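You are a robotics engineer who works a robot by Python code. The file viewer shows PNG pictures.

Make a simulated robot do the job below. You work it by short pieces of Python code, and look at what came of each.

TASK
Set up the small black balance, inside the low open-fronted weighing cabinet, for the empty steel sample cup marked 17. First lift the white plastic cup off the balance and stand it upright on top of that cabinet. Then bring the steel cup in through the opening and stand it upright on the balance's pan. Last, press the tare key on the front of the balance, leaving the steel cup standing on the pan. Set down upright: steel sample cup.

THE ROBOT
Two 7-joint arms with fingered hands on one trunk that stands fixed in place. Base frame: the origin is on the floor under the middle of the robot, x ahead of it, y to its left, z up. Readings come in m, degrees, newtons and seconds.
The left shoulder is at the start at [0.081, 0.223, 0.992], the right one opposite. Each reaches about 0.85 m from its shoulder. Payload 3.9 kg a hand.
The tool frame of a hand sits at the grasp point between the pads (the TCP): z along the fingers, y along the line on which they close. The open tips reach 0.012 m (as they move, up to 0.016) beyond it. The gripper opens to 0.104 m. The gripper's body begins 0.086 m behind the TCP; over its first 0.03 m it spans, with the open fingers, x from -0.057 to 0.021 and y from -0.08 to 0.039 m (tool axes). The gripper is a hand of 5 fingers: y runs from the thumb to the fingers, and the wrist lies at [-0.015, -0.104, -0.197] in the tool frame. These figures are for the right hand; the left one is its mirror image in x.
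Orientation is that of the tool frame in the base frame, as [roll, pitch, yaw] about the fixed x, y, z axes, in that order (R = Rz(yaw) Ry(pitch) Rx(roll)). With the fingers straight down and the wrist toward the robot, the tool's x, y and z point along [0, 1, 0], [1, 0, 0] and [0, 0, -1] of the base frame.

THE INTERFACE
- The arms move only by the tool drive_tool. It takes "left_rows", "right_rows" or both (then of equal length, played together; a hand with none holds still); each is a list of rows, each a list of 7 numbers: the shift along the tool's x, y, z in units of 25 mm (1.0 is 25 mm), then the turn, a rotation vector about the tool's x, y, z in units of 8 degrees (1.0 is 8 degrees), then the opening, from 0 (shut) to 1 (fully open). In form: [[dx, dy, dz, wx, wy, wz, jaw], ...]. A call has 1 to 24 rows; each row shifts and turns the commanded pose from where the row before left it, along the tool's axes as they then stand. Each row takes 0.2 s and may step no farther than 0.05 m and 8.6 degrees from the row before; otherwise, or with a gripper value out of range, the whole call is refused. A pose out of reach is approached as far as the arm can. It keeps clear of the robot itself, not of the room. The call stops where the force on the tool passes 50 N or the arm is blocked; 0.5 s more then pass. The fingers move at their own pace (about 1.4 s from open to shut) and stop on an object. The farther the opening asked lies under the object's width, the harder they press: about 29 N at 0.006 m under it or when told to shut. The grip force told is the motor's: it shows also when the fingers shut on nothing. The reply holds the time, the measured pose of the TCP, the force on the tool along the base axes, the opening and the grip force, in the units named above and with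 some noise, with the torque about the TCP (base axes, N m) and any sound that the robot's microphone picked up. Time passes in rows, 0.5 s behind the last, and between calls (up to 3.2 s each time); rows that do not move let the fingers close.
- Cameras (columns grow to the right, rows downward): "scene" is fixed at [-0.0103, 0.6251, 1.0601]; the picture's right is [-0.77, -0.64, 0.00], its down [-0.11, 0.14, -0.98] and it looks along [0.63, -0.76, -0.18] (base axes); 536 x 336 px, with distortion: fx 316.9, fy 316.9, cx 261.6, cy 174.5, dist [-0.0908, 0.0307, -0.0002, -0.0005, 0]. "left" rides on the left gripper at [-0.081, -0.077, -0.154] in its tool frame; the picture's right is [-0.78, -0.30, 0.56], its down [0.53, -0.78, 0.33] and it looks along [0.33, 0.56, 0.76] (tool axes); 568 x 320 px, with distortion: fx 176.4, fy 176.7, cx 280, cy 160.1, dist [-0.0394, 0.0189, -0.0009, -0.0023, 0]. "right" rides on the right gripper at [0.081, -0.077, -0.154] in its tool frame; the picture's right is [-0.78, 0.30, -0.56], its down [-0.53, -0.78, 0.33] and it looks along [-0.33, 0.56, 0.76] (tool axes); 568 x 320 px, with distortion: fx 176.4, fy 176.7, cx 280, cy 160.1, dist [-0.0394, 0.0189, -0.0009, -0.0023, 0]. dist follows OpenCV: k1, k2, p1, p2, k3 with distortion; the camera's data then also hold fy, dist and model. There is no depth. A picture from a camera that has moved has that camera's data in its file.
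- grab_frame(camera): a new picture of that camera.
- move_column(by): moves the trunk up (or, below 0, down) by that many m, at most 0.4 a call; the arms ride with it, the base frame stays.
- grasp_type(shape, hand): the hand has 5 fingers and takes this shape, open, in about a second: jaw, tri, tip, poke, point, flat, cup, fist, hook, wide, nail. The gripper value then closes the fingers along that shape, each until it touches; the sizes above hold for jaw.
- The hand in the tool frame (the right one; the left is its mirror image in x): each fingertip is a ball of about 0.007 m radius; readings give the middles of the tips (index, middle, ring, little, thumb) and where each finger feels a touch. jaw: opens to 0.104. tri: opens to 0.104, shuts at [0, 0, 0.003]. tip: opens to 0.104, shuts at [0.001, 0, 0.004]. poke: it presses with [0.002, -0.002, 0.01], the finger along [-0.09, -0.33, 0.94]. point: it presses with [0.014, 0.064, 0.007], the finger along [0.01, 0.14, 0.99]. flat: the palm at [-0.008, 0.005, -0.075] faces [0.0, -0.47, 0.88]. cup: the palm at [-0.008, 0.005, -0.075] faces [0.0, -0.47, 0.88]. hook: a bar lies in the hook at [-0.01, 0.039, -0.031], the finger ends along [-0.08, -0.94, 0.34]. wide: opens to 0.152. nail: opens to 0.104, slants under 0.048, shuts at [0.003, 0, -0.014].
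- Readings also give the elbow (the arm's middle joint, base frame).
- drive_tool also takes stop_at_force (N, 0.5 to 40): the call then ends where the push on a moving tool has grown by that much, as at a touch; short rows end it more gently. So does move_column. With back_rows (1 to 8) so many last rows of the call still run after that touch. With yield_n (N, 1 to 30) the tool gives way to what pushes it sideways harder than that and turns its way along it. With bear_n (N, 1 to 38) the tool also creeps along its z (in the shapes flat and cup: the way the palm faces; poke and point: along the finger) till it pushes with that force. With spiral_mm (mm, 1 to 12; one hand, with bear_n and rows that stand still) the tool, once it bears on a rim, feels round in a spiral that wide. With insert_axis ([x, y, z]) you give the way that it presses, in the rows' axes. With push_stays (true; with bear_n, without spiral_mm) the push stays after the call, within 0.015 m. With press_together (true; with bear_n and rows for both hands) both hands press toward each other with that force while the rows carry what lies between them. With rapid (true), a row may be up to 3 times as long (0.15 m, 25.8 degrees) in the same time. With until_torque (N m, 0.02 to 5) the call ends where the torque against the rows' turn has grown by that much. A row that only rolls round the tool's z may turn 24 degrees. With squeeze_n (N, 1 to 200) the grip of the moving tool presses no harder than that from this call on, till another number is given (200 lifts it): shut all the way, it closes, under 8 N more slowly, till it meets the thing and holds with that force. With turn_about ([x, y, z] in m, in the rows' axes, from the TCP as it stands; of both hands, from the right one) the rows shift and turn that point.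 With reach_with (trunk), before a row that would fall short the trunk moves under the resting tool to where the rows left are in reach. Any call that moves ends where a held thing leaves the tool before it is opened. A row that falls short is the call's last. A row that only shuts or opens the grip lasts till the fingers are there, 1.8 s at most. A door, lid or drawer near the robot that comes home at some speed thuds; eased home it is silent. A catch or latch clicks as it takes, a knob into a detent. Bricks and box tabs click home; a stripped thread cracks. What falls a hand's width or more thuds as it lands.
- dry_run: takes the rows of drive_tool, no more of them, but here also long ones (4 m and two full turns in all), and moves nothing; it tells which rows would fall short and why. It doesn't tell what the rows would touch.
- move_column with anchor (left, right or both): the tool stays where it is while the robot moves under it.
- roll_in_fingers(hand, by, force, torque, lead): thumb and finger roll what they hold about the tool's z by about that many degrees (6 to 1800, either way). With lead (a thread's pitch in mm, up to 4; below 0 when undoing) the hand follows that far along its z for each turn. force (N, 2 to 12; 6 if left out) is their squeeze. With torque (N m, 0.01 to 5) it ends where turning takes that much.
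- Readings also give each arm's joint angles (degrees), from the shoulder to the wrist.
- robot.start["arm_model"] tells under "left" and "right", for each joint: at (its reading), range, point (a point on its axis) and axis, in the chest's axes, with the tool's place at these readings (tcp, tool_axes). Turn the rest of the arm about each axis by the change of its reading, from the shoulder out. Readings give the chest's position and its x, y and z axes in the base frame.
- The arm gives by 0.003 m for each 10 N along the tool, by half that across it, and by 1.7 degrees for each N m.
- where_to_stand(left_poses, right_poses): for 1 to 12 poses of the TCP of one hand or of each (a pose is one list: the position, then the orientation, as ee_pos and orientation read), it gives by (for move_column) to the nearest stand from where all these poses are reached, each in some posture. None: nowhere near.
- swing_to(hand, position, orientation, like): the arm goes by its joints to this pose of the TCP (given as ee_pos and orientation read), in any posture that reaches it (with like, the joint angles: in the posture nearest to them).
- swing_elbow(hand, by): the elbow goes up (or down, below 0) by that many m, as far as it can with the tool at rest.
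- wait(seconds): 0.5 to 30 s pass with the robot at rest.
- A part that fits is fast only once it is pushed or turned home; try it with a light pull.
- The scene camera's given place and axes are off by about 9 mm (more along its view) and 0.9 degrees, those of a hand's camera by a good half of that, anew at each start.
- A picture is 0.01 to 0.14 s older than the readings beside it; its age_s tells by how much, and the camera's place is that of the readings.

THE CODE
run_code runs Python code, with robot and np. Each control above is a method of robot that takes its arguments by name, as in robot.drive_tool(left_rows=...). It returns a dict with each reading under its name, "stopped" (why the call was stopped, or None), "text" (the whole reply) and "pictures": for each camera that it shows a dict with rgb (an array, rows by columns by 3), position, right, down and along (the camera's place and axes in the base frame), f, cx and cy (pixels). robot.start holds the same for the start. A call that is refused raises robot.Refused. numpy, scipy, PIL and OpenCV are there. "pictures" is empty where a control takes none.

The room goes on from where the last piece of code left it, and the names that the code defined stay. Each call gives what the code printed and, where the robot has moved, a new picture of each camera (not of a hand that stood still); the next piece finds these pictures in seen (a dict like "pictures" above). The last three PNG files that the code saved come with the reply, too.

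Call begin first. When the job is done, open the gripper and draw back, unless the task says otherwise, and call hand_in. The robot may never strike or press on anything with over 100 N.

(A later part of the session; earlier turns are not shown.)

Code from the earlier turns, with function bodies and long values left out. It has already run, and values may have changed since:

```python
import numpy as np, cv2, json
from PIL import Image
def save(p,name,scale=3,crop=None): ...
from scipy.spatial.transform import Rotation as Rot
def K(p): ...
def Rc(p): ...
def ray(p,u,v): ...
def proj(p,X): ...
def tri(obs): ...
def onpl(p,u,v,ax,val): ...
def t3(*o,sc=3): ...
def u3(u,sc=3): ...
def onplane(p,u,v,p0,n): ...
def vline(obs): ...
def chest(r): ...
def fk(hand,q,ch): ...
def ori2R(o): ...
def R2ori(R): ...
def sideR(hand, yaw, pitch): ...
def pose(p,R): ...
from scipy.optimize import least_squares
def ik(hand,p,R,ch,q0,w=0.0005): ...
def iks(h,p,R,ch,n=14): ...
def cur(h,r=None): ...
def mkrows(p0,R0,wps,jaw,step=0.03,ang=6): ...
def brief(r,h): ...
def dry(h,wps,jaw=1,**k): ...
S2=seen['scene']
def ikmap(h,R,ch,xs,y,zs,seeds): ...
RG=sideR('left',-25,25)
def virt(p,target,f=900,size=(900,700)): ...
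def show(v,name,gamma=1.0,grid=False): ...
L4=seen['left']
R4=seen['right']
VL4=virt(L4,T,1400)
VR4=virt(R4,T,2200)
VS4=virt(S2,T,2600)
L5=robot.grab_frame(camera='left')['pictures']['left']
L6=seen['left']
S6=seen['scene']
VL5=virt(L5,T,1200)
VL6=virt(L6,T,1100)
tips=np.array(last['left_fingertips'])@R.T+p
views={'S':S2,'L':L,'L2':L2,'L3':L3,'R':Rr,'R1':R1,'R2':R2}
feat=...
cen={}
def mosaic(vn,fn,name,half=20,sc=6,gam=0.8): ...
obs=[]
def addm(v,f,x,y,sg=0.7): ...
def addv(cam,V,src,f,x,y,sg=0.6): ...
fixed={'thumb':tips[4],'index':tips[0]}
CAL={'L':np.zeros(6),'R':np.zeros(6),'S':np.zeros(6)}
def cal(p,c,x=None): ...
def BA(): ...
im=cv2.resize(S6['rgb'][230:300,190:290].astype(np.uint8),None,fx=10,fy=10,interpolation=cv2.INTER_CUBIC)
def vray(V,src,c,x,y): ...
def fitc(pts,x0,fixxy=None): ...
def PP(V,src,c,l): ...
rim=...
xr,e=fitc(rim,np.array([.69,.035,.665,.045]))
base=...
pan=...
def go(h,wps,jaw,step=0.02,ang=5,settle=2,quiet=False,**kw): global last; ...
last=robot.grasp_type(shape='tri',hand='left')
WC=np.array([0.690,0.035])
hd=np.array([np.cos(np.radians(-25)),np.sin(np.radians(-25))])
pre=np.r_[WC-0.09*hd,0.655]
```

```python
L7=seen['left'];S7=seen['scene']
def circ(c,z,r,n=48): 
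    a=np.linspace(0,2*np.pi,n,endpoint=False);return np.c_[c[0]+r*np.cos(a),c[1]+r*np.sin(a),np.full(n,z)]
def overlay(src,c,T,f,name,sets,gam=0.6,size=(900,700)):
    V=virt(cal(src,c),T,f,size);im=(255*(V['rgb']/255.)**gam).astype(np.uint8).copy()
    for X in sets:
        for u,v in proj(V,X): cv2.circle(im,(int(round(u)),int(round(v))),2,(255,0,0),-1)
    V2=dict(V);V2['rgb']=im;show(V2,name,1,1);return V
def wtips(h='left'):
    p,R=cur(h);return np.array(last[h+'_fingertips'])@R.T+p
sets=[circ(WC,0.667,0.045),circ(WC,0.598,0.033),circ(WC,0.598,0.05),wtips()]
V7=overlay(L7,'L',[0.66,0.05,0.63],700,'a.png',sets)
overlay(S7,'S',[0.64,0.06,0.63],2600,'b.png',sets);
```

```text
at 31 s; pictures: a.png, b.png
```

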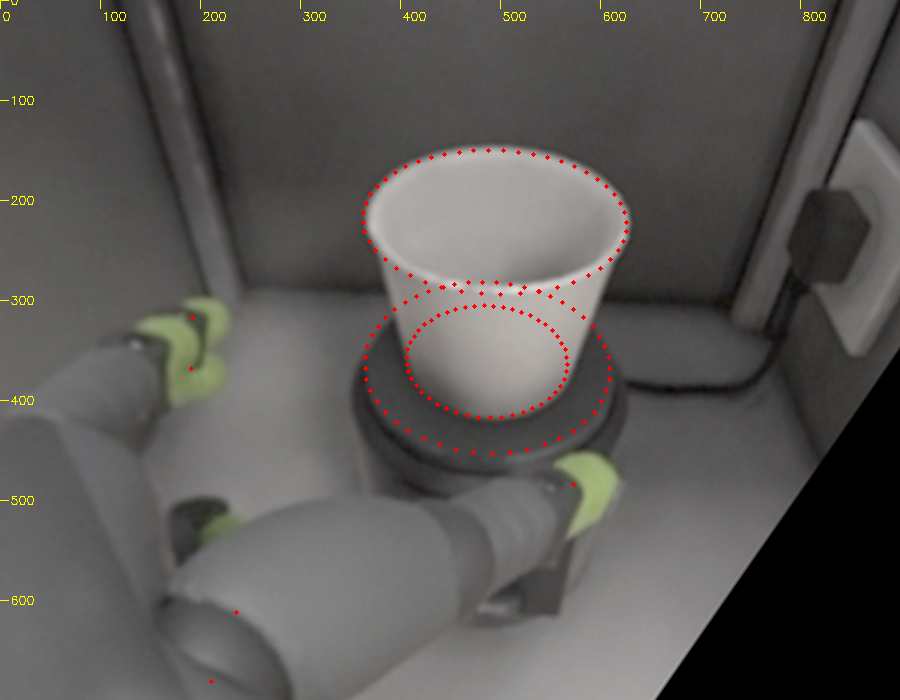

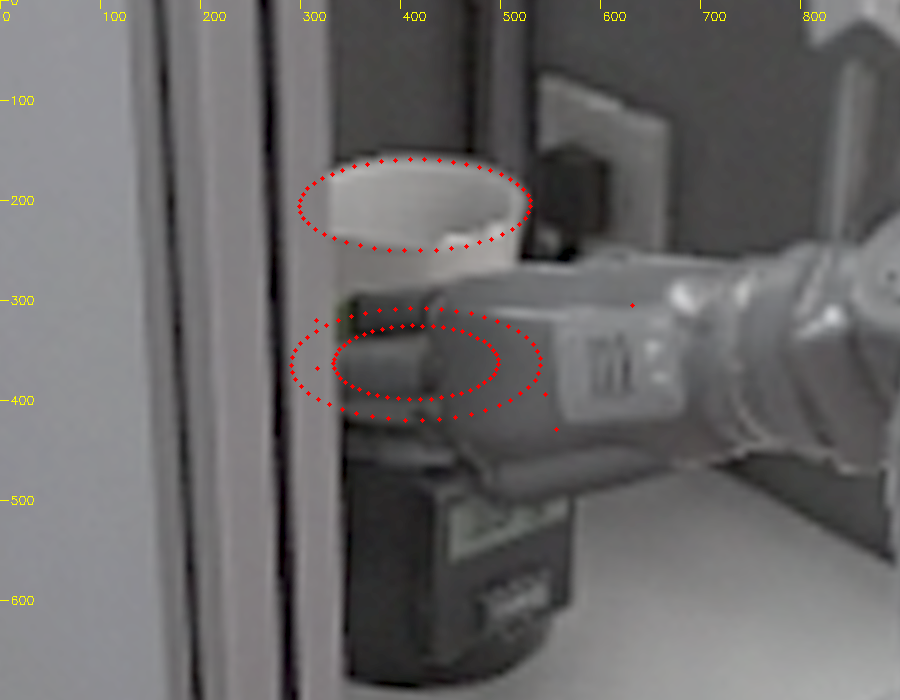

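```python
p,R=cur('left')
def intool(V,u,v,xt):
    o,d=ray(V,u,v);o=R.T@(o-p);d=R.T@d;return o+d*(xt-o[0])/d[0]
for nm,u,v,xt in [('knuckle',198,520,0.027),('green',225,530,0.027),('thumb inner mid',430,500,0.0),('thumb inner base',300,512,0.0),('web',165,590,-0.003),('index inner',150,430,-0.006),('thumb tip',580,455,0),('index tip',228,320,-0.008)]:
    X=intool(V7,u,v,xt);W=R@X;print(nm,X,'fwd',W[:2]@hd,'lat',X[1],'up',W[2],'radial',np.linalg.norm(W[:2]))
```

```text
knuckle [ 0.027   0.0218 -0.033 ] fwd -0.04128434095711224 lat 0.02184174608123174 up -0.010626077697498239 radial 0.046719481298845546
green [ 0.027   0.0141 -0.0323] fwd -0.04059550814594318 lat 0.014131867700368214 up -0.010980012220655148 radial 0.042995062090850515
thumb inner mid [ 0.     -0.035  -0.0274] fwd -0.02484741519880256 lat -0.034958640422699305 up 0.011259175585455087 radial 0.042949360094215454
thumb inner base [ 0.     -0.0154 -0.0483] fwd -0.0438305244653198 lat -0.01537366544819 up 0.02008400913261112 radial 0.04649178549191708
web [-0.003  -0.0127 -0.0821] fwd -0.07328813768922614 lat -0.012692645492736965 up 0.03694678074278277 radial 0.07441955117943273
index inner [-0.006   0.0213 -0.0506] fwd -0.043500906235877594 lat 0.021307132652735275 up 0.02671315609786373 radial 0.048367204287226614
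thumb tip [ 0.     -0.0588  0.018 ] fwd 0.016408625648595004 lat -0.058776738794329 up -0.00782956951000697 radial 0.0609764911157741
index tip [-0.008   0.0498  0.0088] fwd 0.011327597875494613 lat 0.04984855172897583 up 0.00383585501134555 radial 0.051107875595087324
at 31 s; pictures: none, as the robot has not moved
```

```python
WC=np.array([0.690,0.0345])
go('left',[(np.r_[WC-0.06*hd,0.645],RG),(np.r_[WC-0.03*hd,0.643],RG)],1,step=0.01,stop_at_force=5)
def grab(c): return robot.grab_frame(camera=c)['pictures'][c]
L8=grab('left')
sets=[circ(WC,0.667,0.045),circ(WC,0.598,0.033),circ(WC,0.598,0.053),wtips()]
V8=overlay(L8,'L',[0.68,0.04,0.635],650,'a.png',sets)
```

```text
t 34.7 stop None pos [0.6597, 0.0464, 0.6421] ori [-179.8, 65.0, 155.1] F [0.2, -0.5, -0.3] w 0.1019 gf 0.1 
   q [36.8, 3.4, -42.8, 82.8, -45.5, -62.0, 144.6] elbow [0.219, 0.2305, 0.6952]
   > left joints allow a turn about the tool's z of: [230.0, -80.0]
at 35 s; pictures: scene, left, a.png
```

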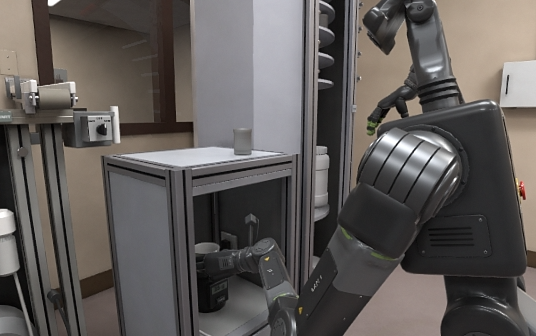

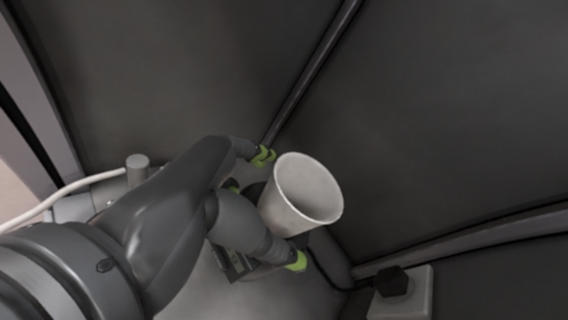

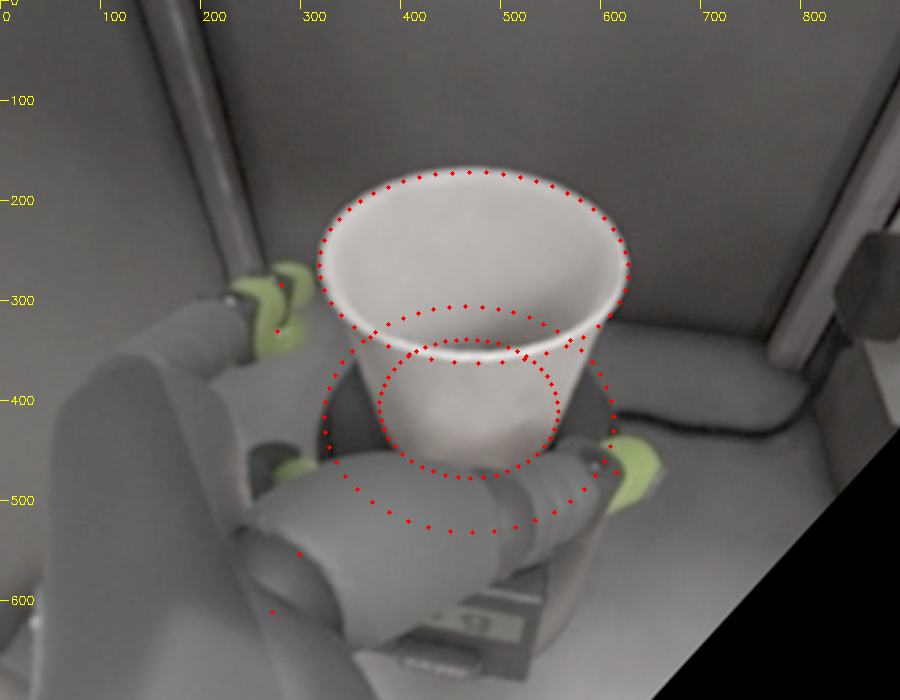

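```python
go('left',[(np.r_[WC-0.007*hd,0.642],RG)],1,step=0.006,stop_at_force=4)
L9=grab('left')
sets=[circ(WC,0.667,0.045),circ(WC,0.598,0.033),wtips()]
V9=overlay(L9,'L',[0.68,0.04,0.635],650,'a.png',sets,gam=0.8)
```

```text
t 36.3 stop None pos [0.6838, 0.036, 0.6401] ori [-179.6, 65.0, 155.4] F [-0.9, 0.0, 0.6] w 0.1019 gf 0.2 
   q [40.9, 1.3, -43.1, 76.1, -45.2, -60.4, 146.4] elbow [0.2417, 0.2175, 0.705]
   > left joints allow a turn about the tool's z of: [230.0, -90.0]
at 36 s; pictures: scene, left, a.png
```

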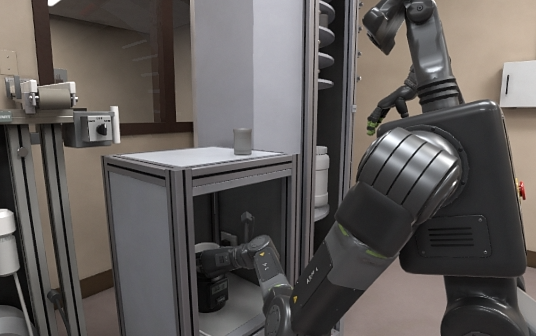

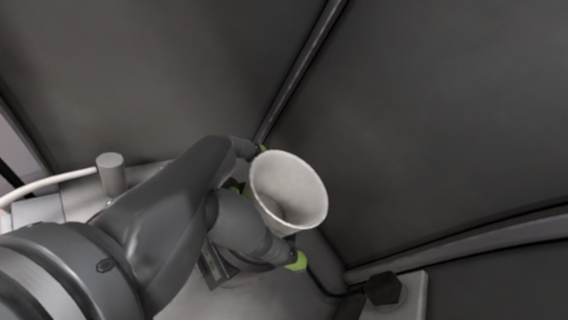

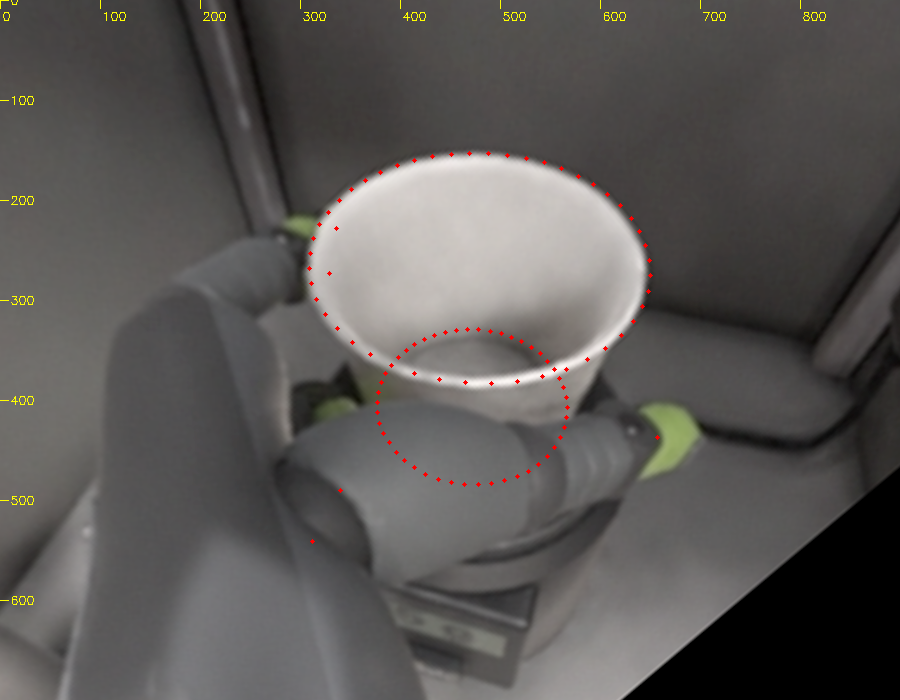

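```python
last=robot.drive_tool(left_rows=[[0,0,0,0,0,0,0.0]]*4,squeeze_n=6);print(last['text'])
L10=grab('left')
V10=overlay(L10,'L',[0.68,0.04,0.635],650,'a.png',[circ(WC,0.667,0.045),circ(WC,0.598,0.033),wtips()],gam=0.8)
```

```text
time_s: 38.5
left_ee_pos: [0.6838, 0.0363, 0.6402]
left_orientation: [-179.8, 65.0, 155.1]
left_contact_force: [-0.3, 0.3, 0.4]
left_mean force: [0.08, 0.05, 0.13]
left_ft_torque: [0.02, -0.01, -0.02]
left_width: 0.0709
left_gripper_force: 5.3
left_shape: tri
left_fingertips: [[-0.0093, 0.0395, 0.0035], [0.0084, 0.0398, 0.0036], [0.0255, -0.0072, -0.0599], [0.0364, -0.0086, -0.0655], [-0.0003, -0.0451, 0.0031]]
left_touch: [[-0.0087, 0.0361, -0.0013], [0.0069, 0.0335, 0.0034], -, -, [-0.001, -0.0398, -0.0025]]
left_joint angles: [40.9, 1.3, -43.1, 76.2, -45.1, -60.4, 146.4]
left_elbow: [0.2417, 0.2175, 0.705]
right_ee_pos: [0.2728, -0.3305, 1.0205]
right_orientation: [-179.9, 0.1, 90.1]
right_contact_force: [0.0, 0.7, -0.2]
right_mean force: [0.08, 0.04, 0.09]
right_ft_torque: [0.01, 0.01, -0.02]
right_width: 0.1036
right_gripper_force: 0.1
right_shape: jaw
right_fingertips: [[0.0066, 0.0584, 0.0026], [-0.0114, 0.0592, 0.0044], [-0.0277, 0.0591, 0.0001], [-0.0429, 0.0569, -0.0193], [-0.0005, -0.059, 0.0022]]
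right_joint angles: [110.7, 89.2, -26.7, 136.5, -65.4, 112.2, -128.0]
right_elbow: [0.0937, -0.5462, 1.0107]
left joints allow a turn about the tool's z of: [230.0, -90.0]
trunk travel left (down, up): [-0.125, 0.267]
chest position: [0.0437, -0.0012, 1.0016]
chest axes: [[0.968, 0.0005, -0.2508], [0.0, 1.0, 0.0019], [0.2508, -0.0018, 0.968]]
at 38 s; pictures: scene, left, a.png
```

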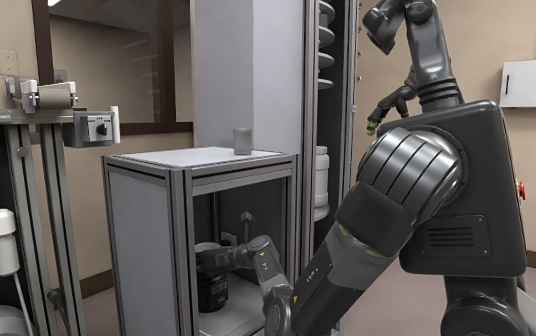

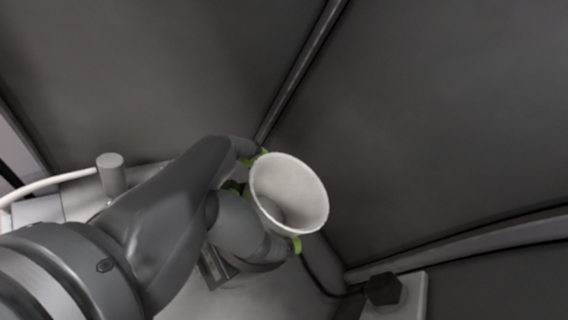

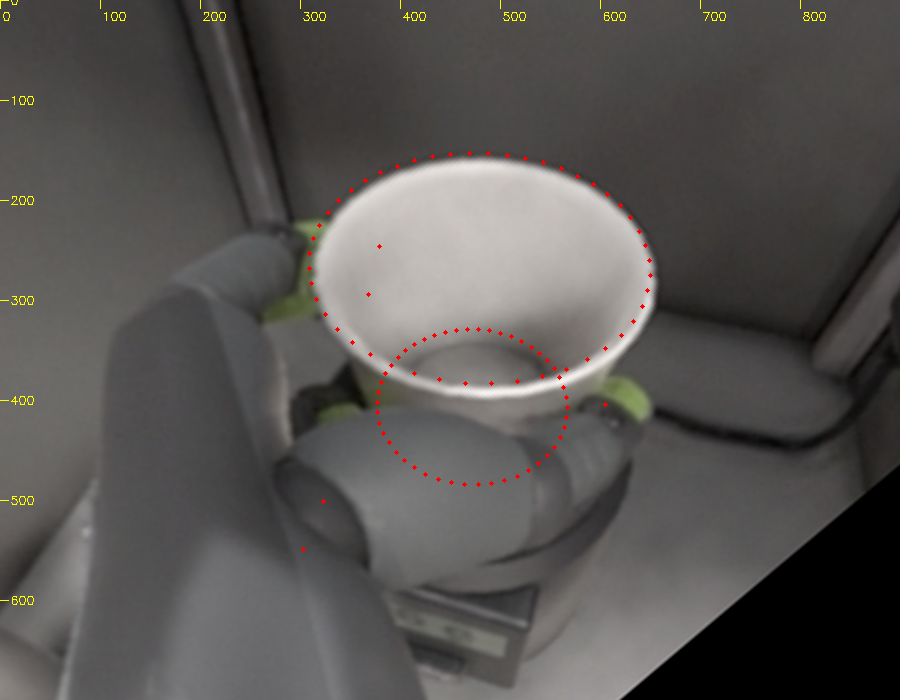

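```python
gz=last['left_ee_pos'][2];gp,gR=cur('left')
go('left',[(gp+[0,0,0.03],None)],0,step=0.006,settle=3);print(last['left_mean force'])
L11=grab('left');S11=grab('scene')
d=cur('left')[0]-gp
sets=[circ(WC,0.667,0.045)+d,circ(WC,0.598,0.033)+d,wtips()]
overlay(L11,'L',np.array([0.68,0.04,0.635])+d,650,'a.png',sets,gam=0.8);overlay(S11,'S',[0.66,0.05,0.64],2600,'b.png',sets);
```

```text
t 40.2 stop None pos [0.6856, 0.0367, 0.6702] ori [-179.8, 65.0, 155.1] F [-0.8, -1.3, -0.4] w 0.0689 gf 6.1 
   q [41.5, 1.2, -41.8, 80.7, -42.7, -63.2, 141.3] elbow [0.2455, 0.2174, 0.7029]
   > left_touch: [[-0.009, 0.0359, -0.0013], [0.0075, 0.0339, 0.0026], -, -, [-0.0003, -0.0401, -0.002]]
   > left joints allow a turn about the tool's z of: [220.0, -80.0]
[0.15, -0.2, 0.06]
at 40 s; pictures: scene, left, a.png, b.png
```

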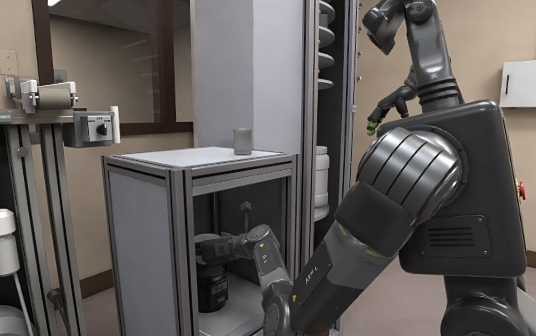

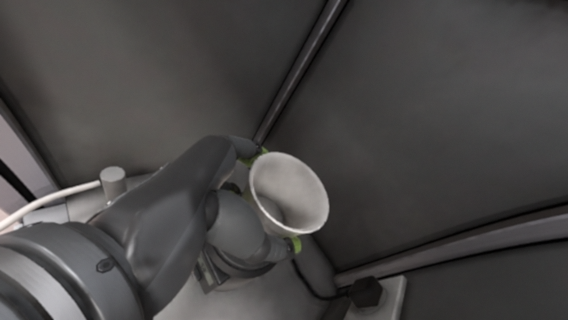

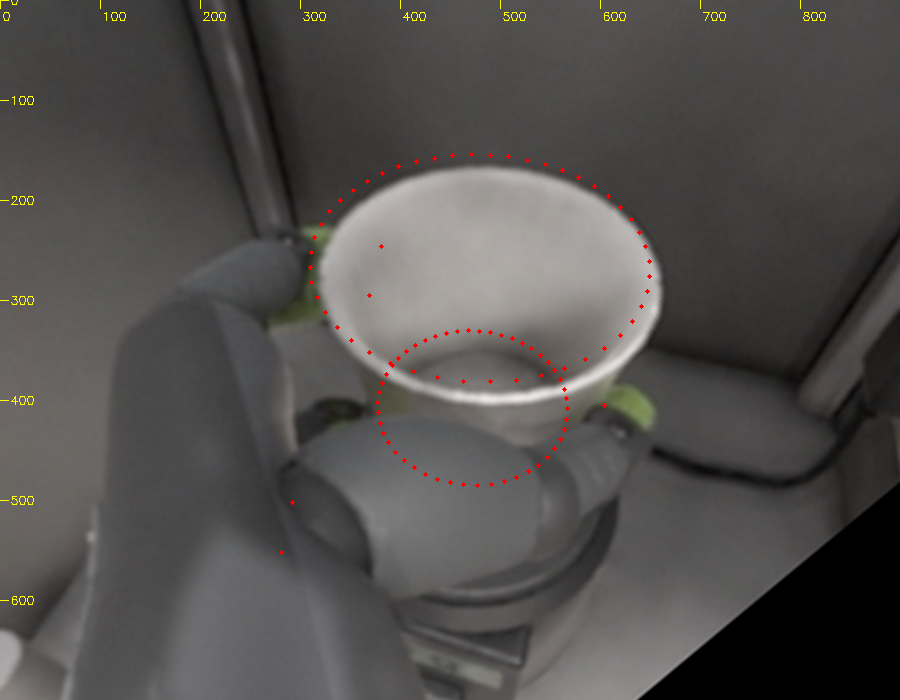

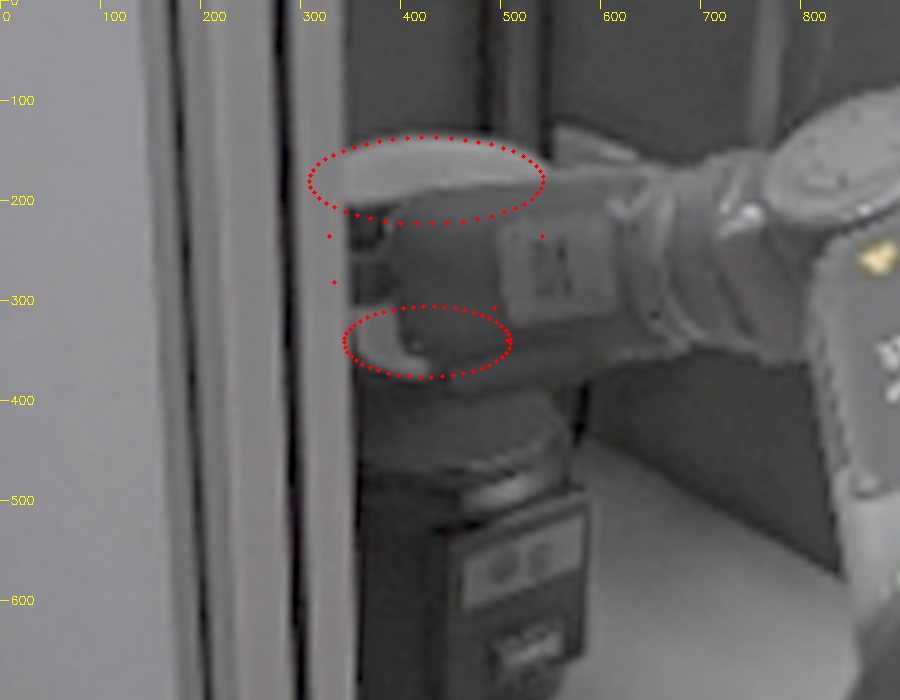

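```python
go('left',[([0.56,0.06,0.70],RG)],0,step=0.015)
L12=grab('left');S12=grab('scene')
go('left',[([0.40,0.075,0.72],RG)],0,step=0.015)
```

```text
t 42.5 stop None pos [0.5588, 0.0596, 0.703] ori [-179.5, 64.8, 155.5] F [0.1, -0.4, -0.3] w 0.0689 gf 5.9 
   q [26.3, 9.6, -45.7, 111.7, -45.3, -76.8, 134.3] elbow [0.1623, 0.2647, 0.6749]
   > left_touch: [[-0.0095, 0.0361, -0.0007], [0.0081, 0.0334, 0.0033], -, -, [0.0, -0.039, -0.0025]]
   > left joints allow a turn about the tool's z of: [360.0, -50.0]
t 46.0 stop None pos [0.4016, 0.0757, 0.7165] ori [179.1, 65.0, 154.1] F [0.3, -0.6, -0.3] w 0.0689 gf 5.9 
   q [6.4, 17.3, -57.5, 134.0, -63.4, -85.4, 135.5] elbow [0.0464, 0.3044, 0.6784]
   > left_touch: [[-0.0089, 0.0368, -0.0011], [0.0074, 0.034, 0.0021], -, -, [0.0, -0.0398, -0.0022]]
   > left joints allow a turn about the tool's z of: [160.0, -50.0]
at 46 s; pictures: scene, left
```

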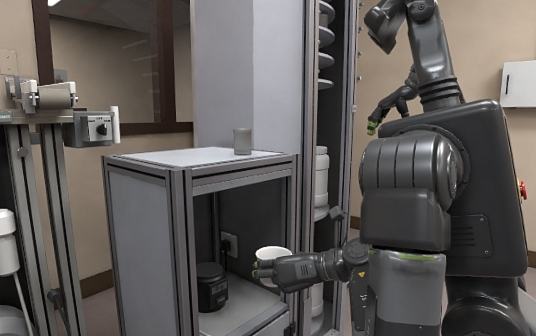

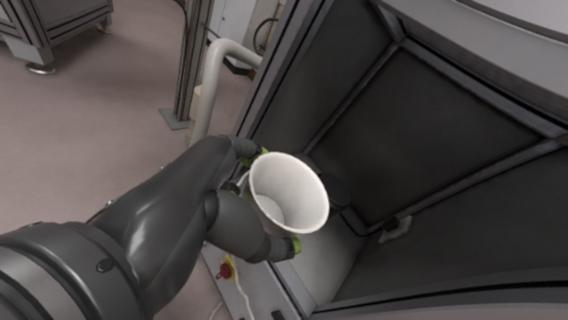

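```python
S13=seen['scene']
last=robot.move_column(by=0.22);brief(last,'left');print(last['chest position'],last['trunk travel left (down, up)'])
dry('left',[([0.40,0.075,1.04],RG),([0.50,0.11,1.04],RG),([0.635,0.138,1.03],RG),([0.635,0.138,1.0],RG)],0)
```

```text
t 49.3 stop None pos [0.4, 0.075, 0.9372] ori [179.3, 65.0, 154.3] F [-0.2, 0.0, -0.6] w 0.0689 gf 6.4 
   q [4.1, 17.9, -54.5, 125.0, -52.2, -84.6, 138.9] elbow [0.0462, 0.3069, 0.9164]
   > left_touch: [[-0.0088, 0.0356, -0.0007], [0.008, 0.0339, 0.0021], -, -, [-0.0012, -0.0407, -0.0023]]
[-0.0281, -0.0021, 1.2271] [-0.345, 0.047]
14 every row is in reach
left fingertips at the last pose, as now bent (base frame): [[0.66, 0.171, 1.007], [0.653, 0.174, 0.991], [0.571, 0.164, 1.006], [0.562, 0.166, 0.996], [0.619, 0.096, 0.999]]
at 49 s; pictures: scene, right, left
```

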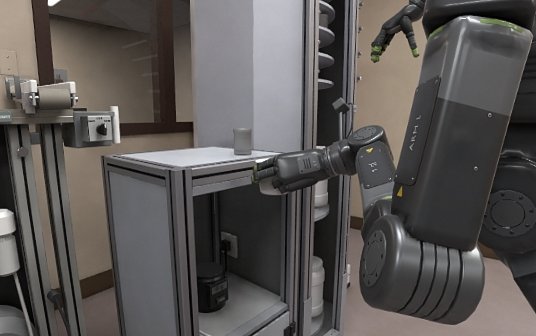

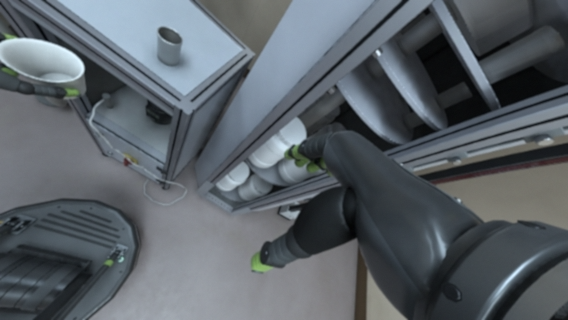

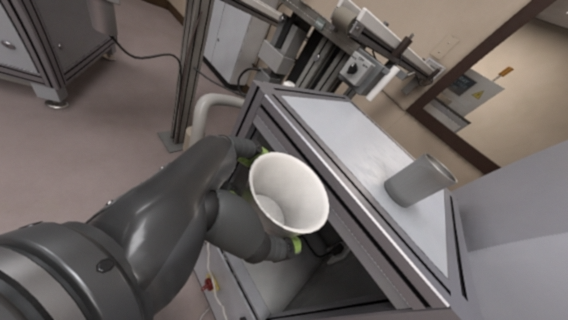

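```python
L14=seen['left']
go('left',[([0.40,0.075,1.045],RG)],0,step=0.015)
L15=grab('left')
go('left',[([0.50,0.115,1.045],RG),([0.635,0.138,1.03],RG)],0,step=0.015)
L16=grab('left');S16=grab('scene')
d=cur('left')[0]-gp
sets=[circ(WC,0.667,0.045)+d,circ(WC,0.598,0.033)+d,wtips()]
overlay(S16,'S',[0.62,0.10,1.0],2000,'b.png',sets,gam=1);
```

```text
t 51.3 stop None pos [0.4019, 0.0753, 1.0464] ori [179.5, 65.0, 154.5] F [0.2, 0.5, -0.9] w 0.0689 gf 6.0 
   q [13.0, 10.3, -51.4, 137.4, -47.3, -98.1, 119.4] elbow [0.0951, 0.2655, 0.9144]
   > left_touch: [[-0.0094, 0.036, -0.0006], [0.0077, 0.0343, 0.0035], -, -, [-0.0002, -0.0398, -0.0023]]
   > left joints allow a turn about the tool's z of: [200.0, -30.0]
t 55.5 stop None pos [0.6348, 0.1398, 1.0283] ori [-179.4, 65.1, 155.6] F [-0.3, -0.3, -0.5] w 0.0688 gf 5.7 
   q [33.2, 12.7, -31.6, 98.6, -22.3, -70.1, 122.5] elbow [0.2011, 0.284, 0.9682]
   > left_touch: [[-0.0086, 0.036, -0.0011], [0.0084, 0.0344, 0.003], -, -, [0.0002, -0.0401, -0.0021]]
   > left joints allow a turn about the tool's z of: [90.0, -130.0]
at 56 s; pictures: scene, left, b.png
```

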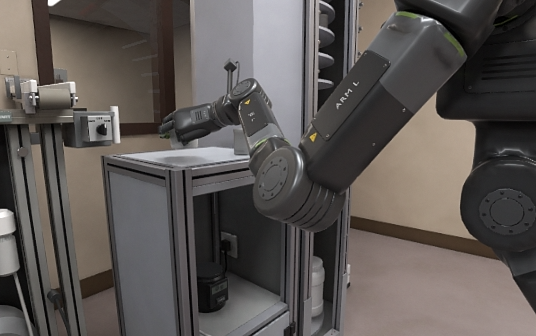

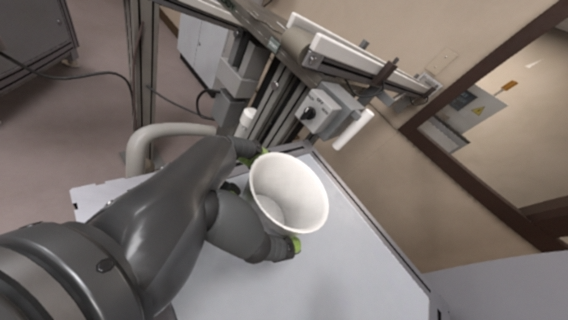

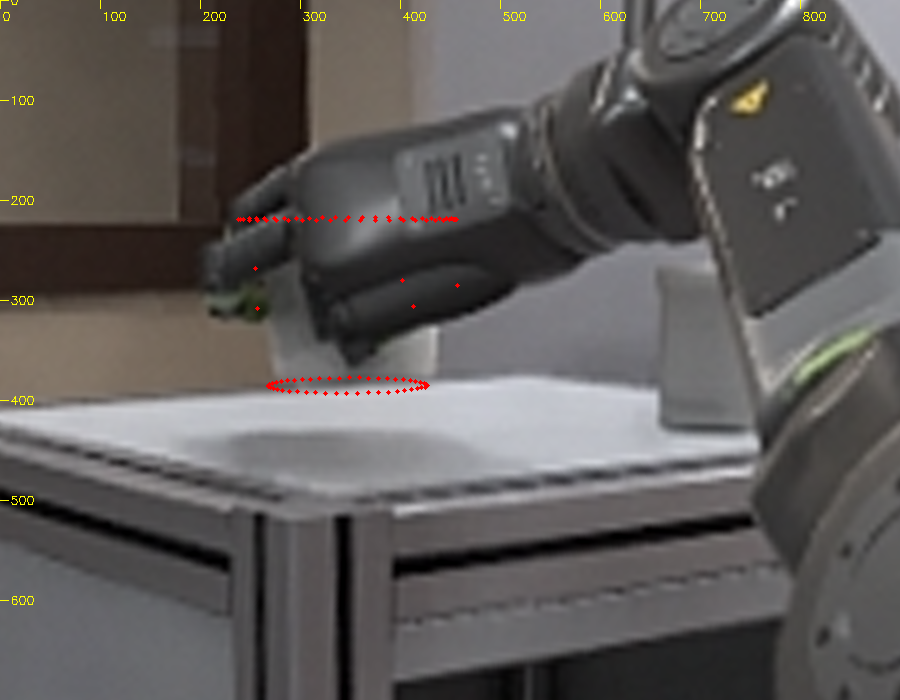

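```python
p,R=cur('left')
go('left',[(p+[0,0,-0.017],RG)],0,step=0.005,stop_at_force=2.5)
if not last['stopped']:
    p,R=cur('left')
    go('left',[(p+[0,0,-0.018],None)],0,step=0.001,stop_at_force=2)
last=robot.wait(seconds=0.5);brief(last,'left');print(last['left_mean force'])
S17=grab('scene');d=cur('left')[0]-gp
overlay(S17,'S',[0.62,0.10,1.0],2600,'b.png',[],gam=1);
```

```text
t 56.9 stop None pos [0.6352, 0.1374, 1.0107] ori [179.8, 64.7, 154.8] F [0.6, -0.2, -0.2] w 0.0688 gf 6.3 
   q [32.2, 13.0, -32.8, 97.1, -23.6, -68.7, 124.3] elbow [0.1972, 0.2874, 0.9684]
   > left_touch: [[-0.0091, 0.0361, -0.001], [0.0076, 0.0346, 0.0035], -, -, [0.0002, -0.0403, -0.0015]]
   > left joints allow a turn about the tool's z of: [210.0, -130.0]
t 60.5 stop stopped in row 15 (left hand): the force on the tool changed by as much as was asked; the commanded pose now lies on the row's line, as far along as the tool got pos [0.6322, 0.1381, 0.998] ori [-180.0, 64.8, 155.1] F [0.2, 0.1, -0.1] w 0.0672 gf 6.0 
   q [30.8, 12.9, -32.8, 96.5, -24.8, -67.2, 125.3] elbow [0.1883, 0.2861, 0.9589]
   > left_touch: [[-0.0101, 0.0363, -0.0013], [0.0082, 0.0334, 0.0034], -, -, [-0.0001, -0.0399, -0.0016]]
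   > left joints allow a turn about the tool's z of: [210.0, -130.0]
   > stopped in row 15 (left hand): the force on the tool changed by as much as was asked; the commanded pose now lies on the row's line, as far along as the tool got
t 61.0 stop None pos [0.6323, 0.1381, 0.9979] ori [179.8, 64.8, 154.8] F [-0.7, 0.2, 1.3] w 0.0671 gf 6.1 
   q [30.8, 12.9, -32.8, 96.4, -24.9, -67.2, 125.4] elbow [0.1895, 0.2889, 0.9561]
   > left_touch: [[-0.0094, 0.0361, -0.0011], [0.0087, 0.0338, 0.0032], -, -, [0.0, -0.0412, -0.002]]
[-0.5, -0.44, 1.69]
at 61 s; pictures: scene, left, b.png
```

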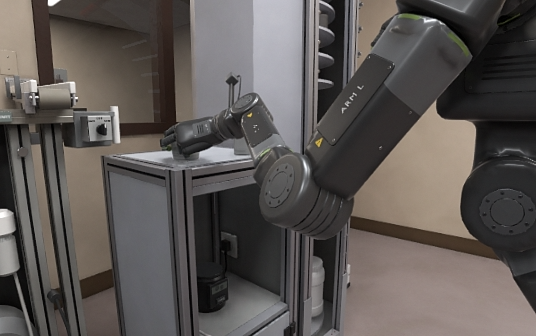

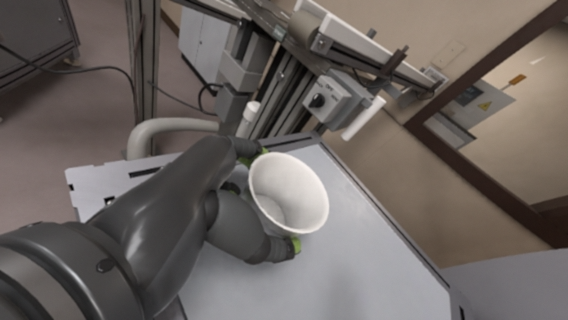

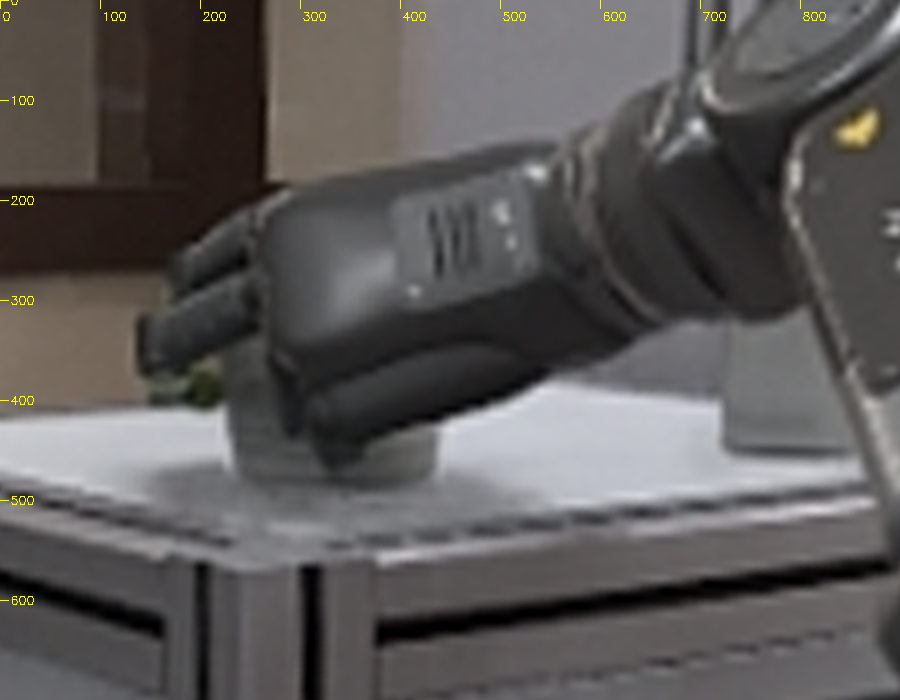

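```python
last=robot.drive_tool(left_rows=[[0,0,0,0,0,0,j] for j in (0.7,0.78,0.88,1.0,1.0)]);brief(last,'left')
L18=grab('left');save(L18,'a.png',2)
p,R=cur('left');wcup=p[:2]+0.006*hd
go('left',[(p+np.r_[-0.03*hd,0.003],RG),(p+np.r_[-0.10*hd,0.025],RG)],1,step=0.008)
```

```text
t 67.8 stop None pos [0.6321, 0.1379, 0.9979] ori [179.8, 64.8, 154.8] F [0.6, -0.3, 0.1] w 0.0944 gf 0.1 
   q [30.9, 12.8, -32.8, 96.3, -25.0, -67.1, 125.4] elbow [0.1895, 0.2889, 0.9561]
   > left joints allow a turn about the tool's z of: [210.0, -130.0]
t 71.6 stop None pos [0.5422, 0.1813, 1.021] ori [-179.4, 65.2, 155.6] F [0.7, -0.1, 0.4] w 0.0944 gf 0.1 
   q [19.1, 21.7, -28.4, 119.8, -21.6, -75.3, 121.7] elbow [0.1276, 0.3326, 0.9434]
   > left joints allow a turn about the tool's z of: [200.0, -80.0]
at 72 s; pictures: scene, left, a.png
```

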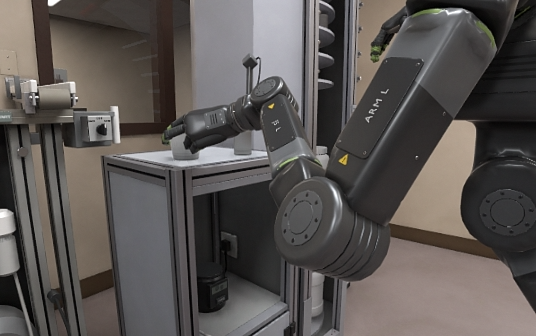

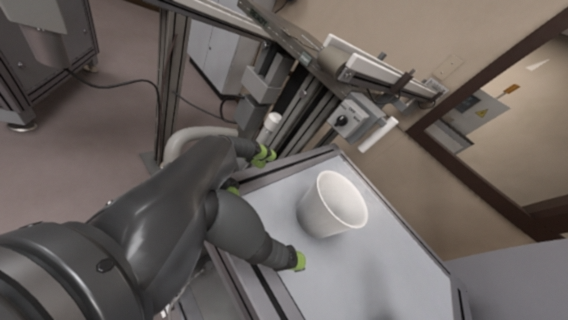

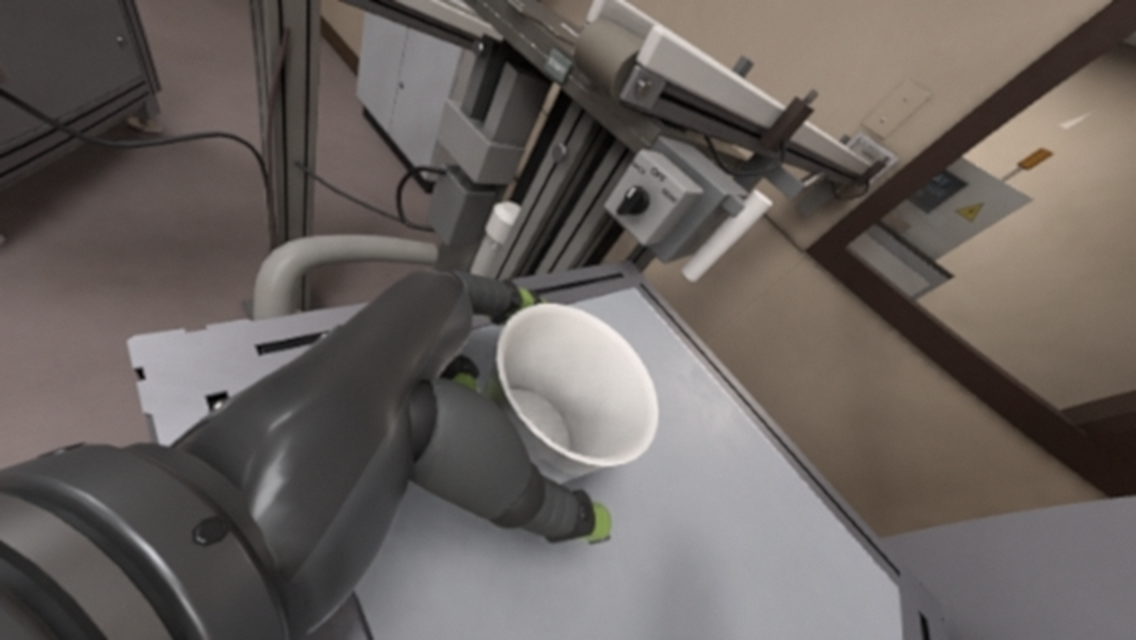

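```python
L19=seen['left']
SC=np.array([0.585,-0.028])
go('left',[([0.495,0.16,1.035],RG),(np.r_[SC-0.10*hd,1.025],RG)],1,step=0.02)
L20=grab('left');S20=grab('scene')
sets=[circ(SC,1.032,0.0275),circ(SC,0.96,0.026),wtips(),circ(wcup,0.96,0.033),circ(wcup,1.029,0.045)]
V20=overlay(L20,'L',[0.585,-0.0,0.99],700,'a.png',sets,gam=1)
overlay(L14,'L',[0.585,-0.028,0.99],1400,'b.png',sets,gam=1)
overlay(S13,'S',[0.585,-0.028,0.99],3500,'c.png',sets[:2],gam=1);
```

```text
t 76.6 stop None pos [0.495, 0.0152, 1.0277] ori [179.7, 64.8, 154.8] F [0.3, -0.2, -0.2] w 0.0944 gf 0.1 
   q [24.3, 2.5, -50.0, 114.6, -41.9, -91.6, 126.3] elbow [0.1556, 0.2218, 0.9375]
   > left joints allow a turn about the tool's z of: [230.0, -20.0]
at 77 s; pictures: scene, left, a.png, b.png, c.png
```

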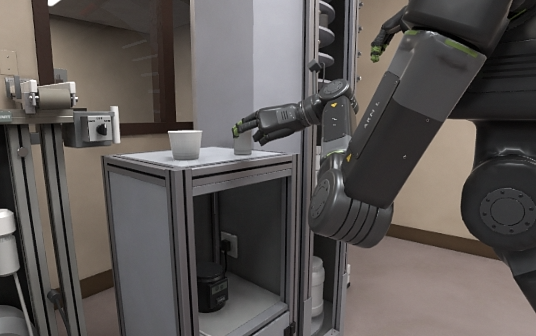

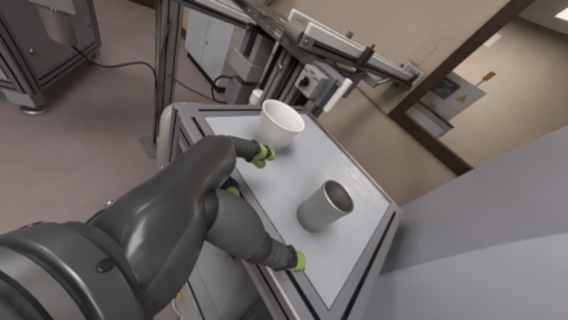

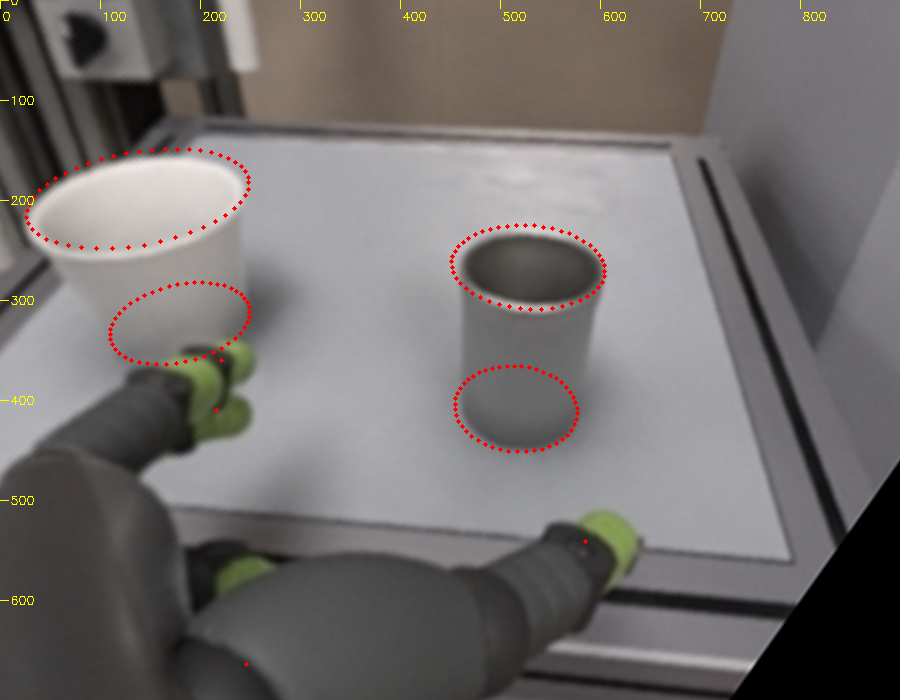

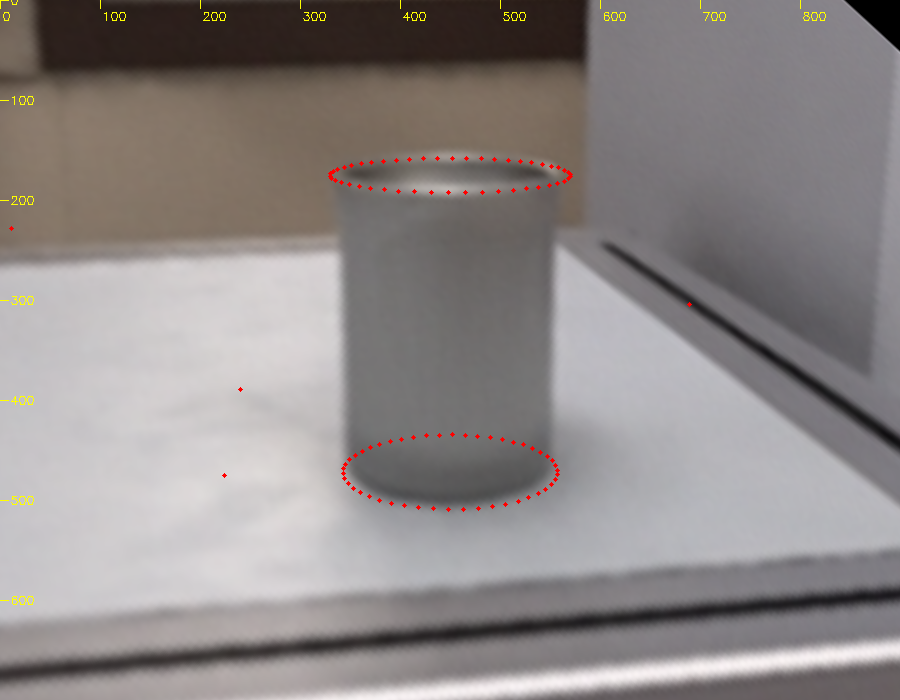

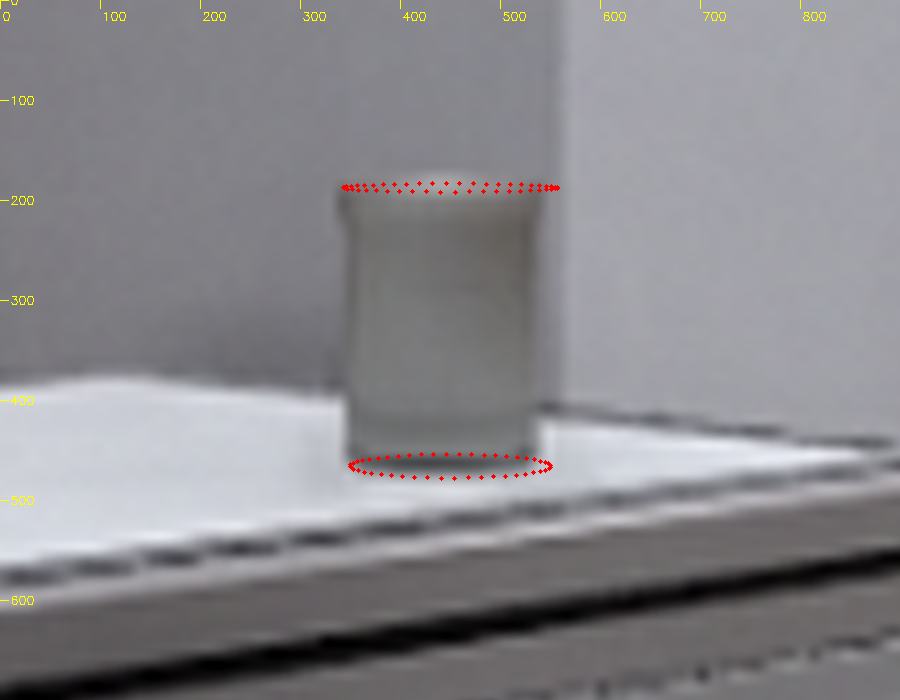

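```python
SC=np.array([0.586,-0.028])
go('left',[(np.r_[SC-0.05*hd,1.010],RG)],1,step=0.01,stop_at_force=5)
go('left',[(np.r_[SC-0.001*hd,1.008],RG)],1,step=0.008,stop_at_force=4)
L21=grab('left')
V21=overlay(L21,'L',[0.585,-0.028,1.0],650,'a.png',[circ(SC,1.032,0.026),circ(SC,0.96,0.0245),wtips()],gam=1)
```

```text
t 81.8 stop None pos [0.5398, -0.0067, 1.0098] ori [-179.9, 65.3, 155.2] F [0.5, 0.3, 0.0] w 0.0944 gf 0.1 
   q [28.2, -0.6, -49.1, 102.3, -40.9, -85.4, 131.0] elbow [0.1772, 0.2044, 0.9473]
   > left joints allow a turn about the tool's z of: [360.0, -20.0]
t 84.5 stop None pos [0.5856, -0.0297, 1.0071] ori [179.9, 64.8, 154.9] F [-0.3, -0.8, -0.4] w 0.0944 gf 0.1 
   q [38.6, -1.0, -53.9, 90.0, -34.2, -84.5, 138.6] elbow [0.2243, 0.2021, 0.982]
   > left joints allow a turn about the tool's z of: [220.0, -40.0]
at 85 s; pictures: scene, left, a.png
```

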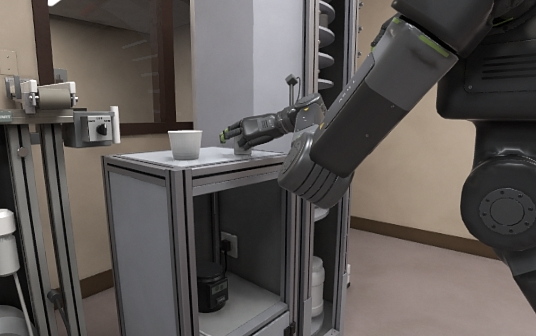

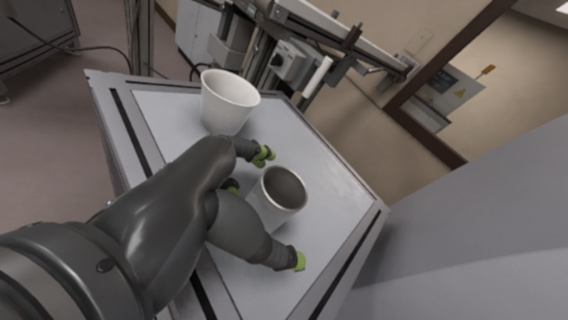

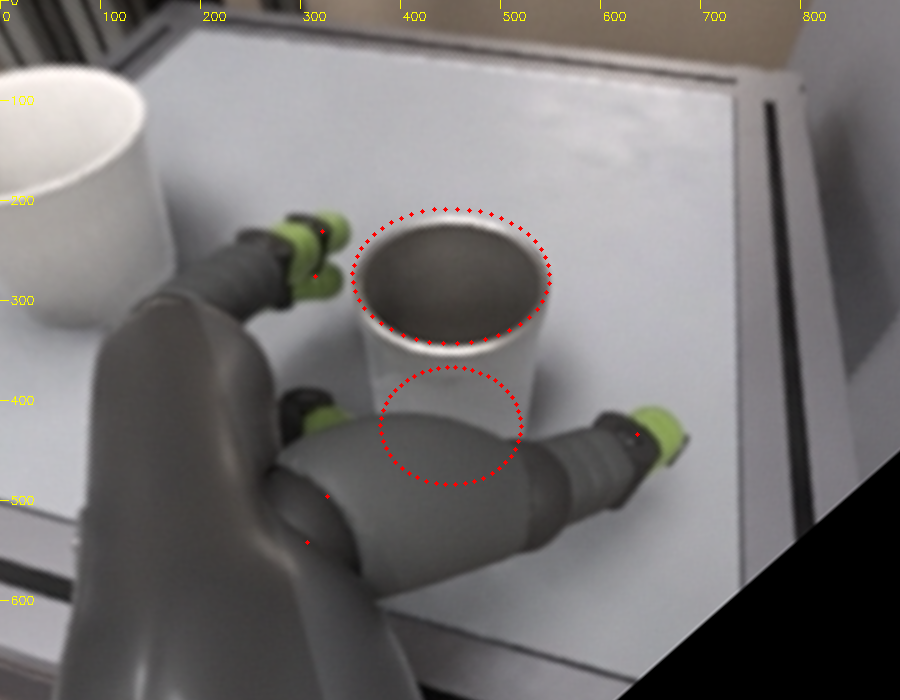

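```python
SC=np.array([0.5845,-0.028])
go('left',[(np.r_[SC-0.002*hd,1.0075],RG)],1,step=0.008)
last=robot.drive_tool(left_rows=[[0,0,0,0,0,0,0.55]]*2,squeeze_n=6)
last=robot.drive_tool(left_rows=[[0,0,0,0,0,0,0.0]]*3,squeeze_n=6);brief(last,'left')
last=robot.drive_tool(left_rows=[[0,0,0,0,0,0,0.0]]*3,squeeze_n=12);brief(last,'left');print(last['left_fingertips'],last['left_mean force'])
L22=grab('left')
V22=overlay(L22,'L',[0.585,-0.028,1.0],650,'a.png',[circ(SC,1.032,0.026),circ(SC,0.96,0.0245),wtips()],gam=1)
```

```text
t 87.6 stop None pos [0.5836, -0.0271, 1.0078] ori [179.9, 64.8, 154.9] F [-0.3, 0.0, 0.7] w 0.0944 gf 0.1 
   q [38.1, -0.5, -53.8, 91.1, -34.2, -84.8, 138.3] elbow [0.2232, 0.2062, 0.9781]
   > left joints allow a turn about the tool's z of: [220.0, -40.0]
t 91.5 stop None pos [0.5835, -0.0266, 1.0073] ori [179.9, 64.8, 154.9] F [0.1, 0.8, -0.7] w 0.045 gf 5.8 
   q [38.1, -0.4, -53.8, 91.1, -34.2, -84.8, 138.3] elbow [0.2229, 0.2035, 0.9783]
   > left_touch: [[-0.008, 0.0239, 0.0028], [0.0091, 0.0244, 0.0032], -, -, [-0.0005, -0.0258, 0.0041]]
   > left joints allow a turn about the tool's z of: [220.0, -40.0]
t 92.4 stop None pos [0.5834, -0.0262, 1.0071] ori [179.9, 64.8, 154.9] F [-0.1, 0.0, -0.4] w 0.043 gf 12.2 
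   q [38.0, -0.4, -53.7, 91.3, -34.2, -84.8, 138.2] elbow [0.2212, 0.2053, 0.9782]
   > left_touch: [[-0.0088, 0.0239, 0.004], [0.0098, 0.0249, 0.0024], -, -, [0.0, -0.0257, 0.0038]]
   > left joints allow a turn about the tool's z of: [220.0, -40.0]
[[-0.0074, 0.0285, 0.0046], [0.009, 0.0305, 0.0036], [0.0253, -0.0038, -0.0651], [0.0371, -0.0051, -0.0711], [0.0001, -0.0308, 0.0026]] [0.03, 0.13, 0.13]
at 92 s; pictures: scene, left, a.png
```

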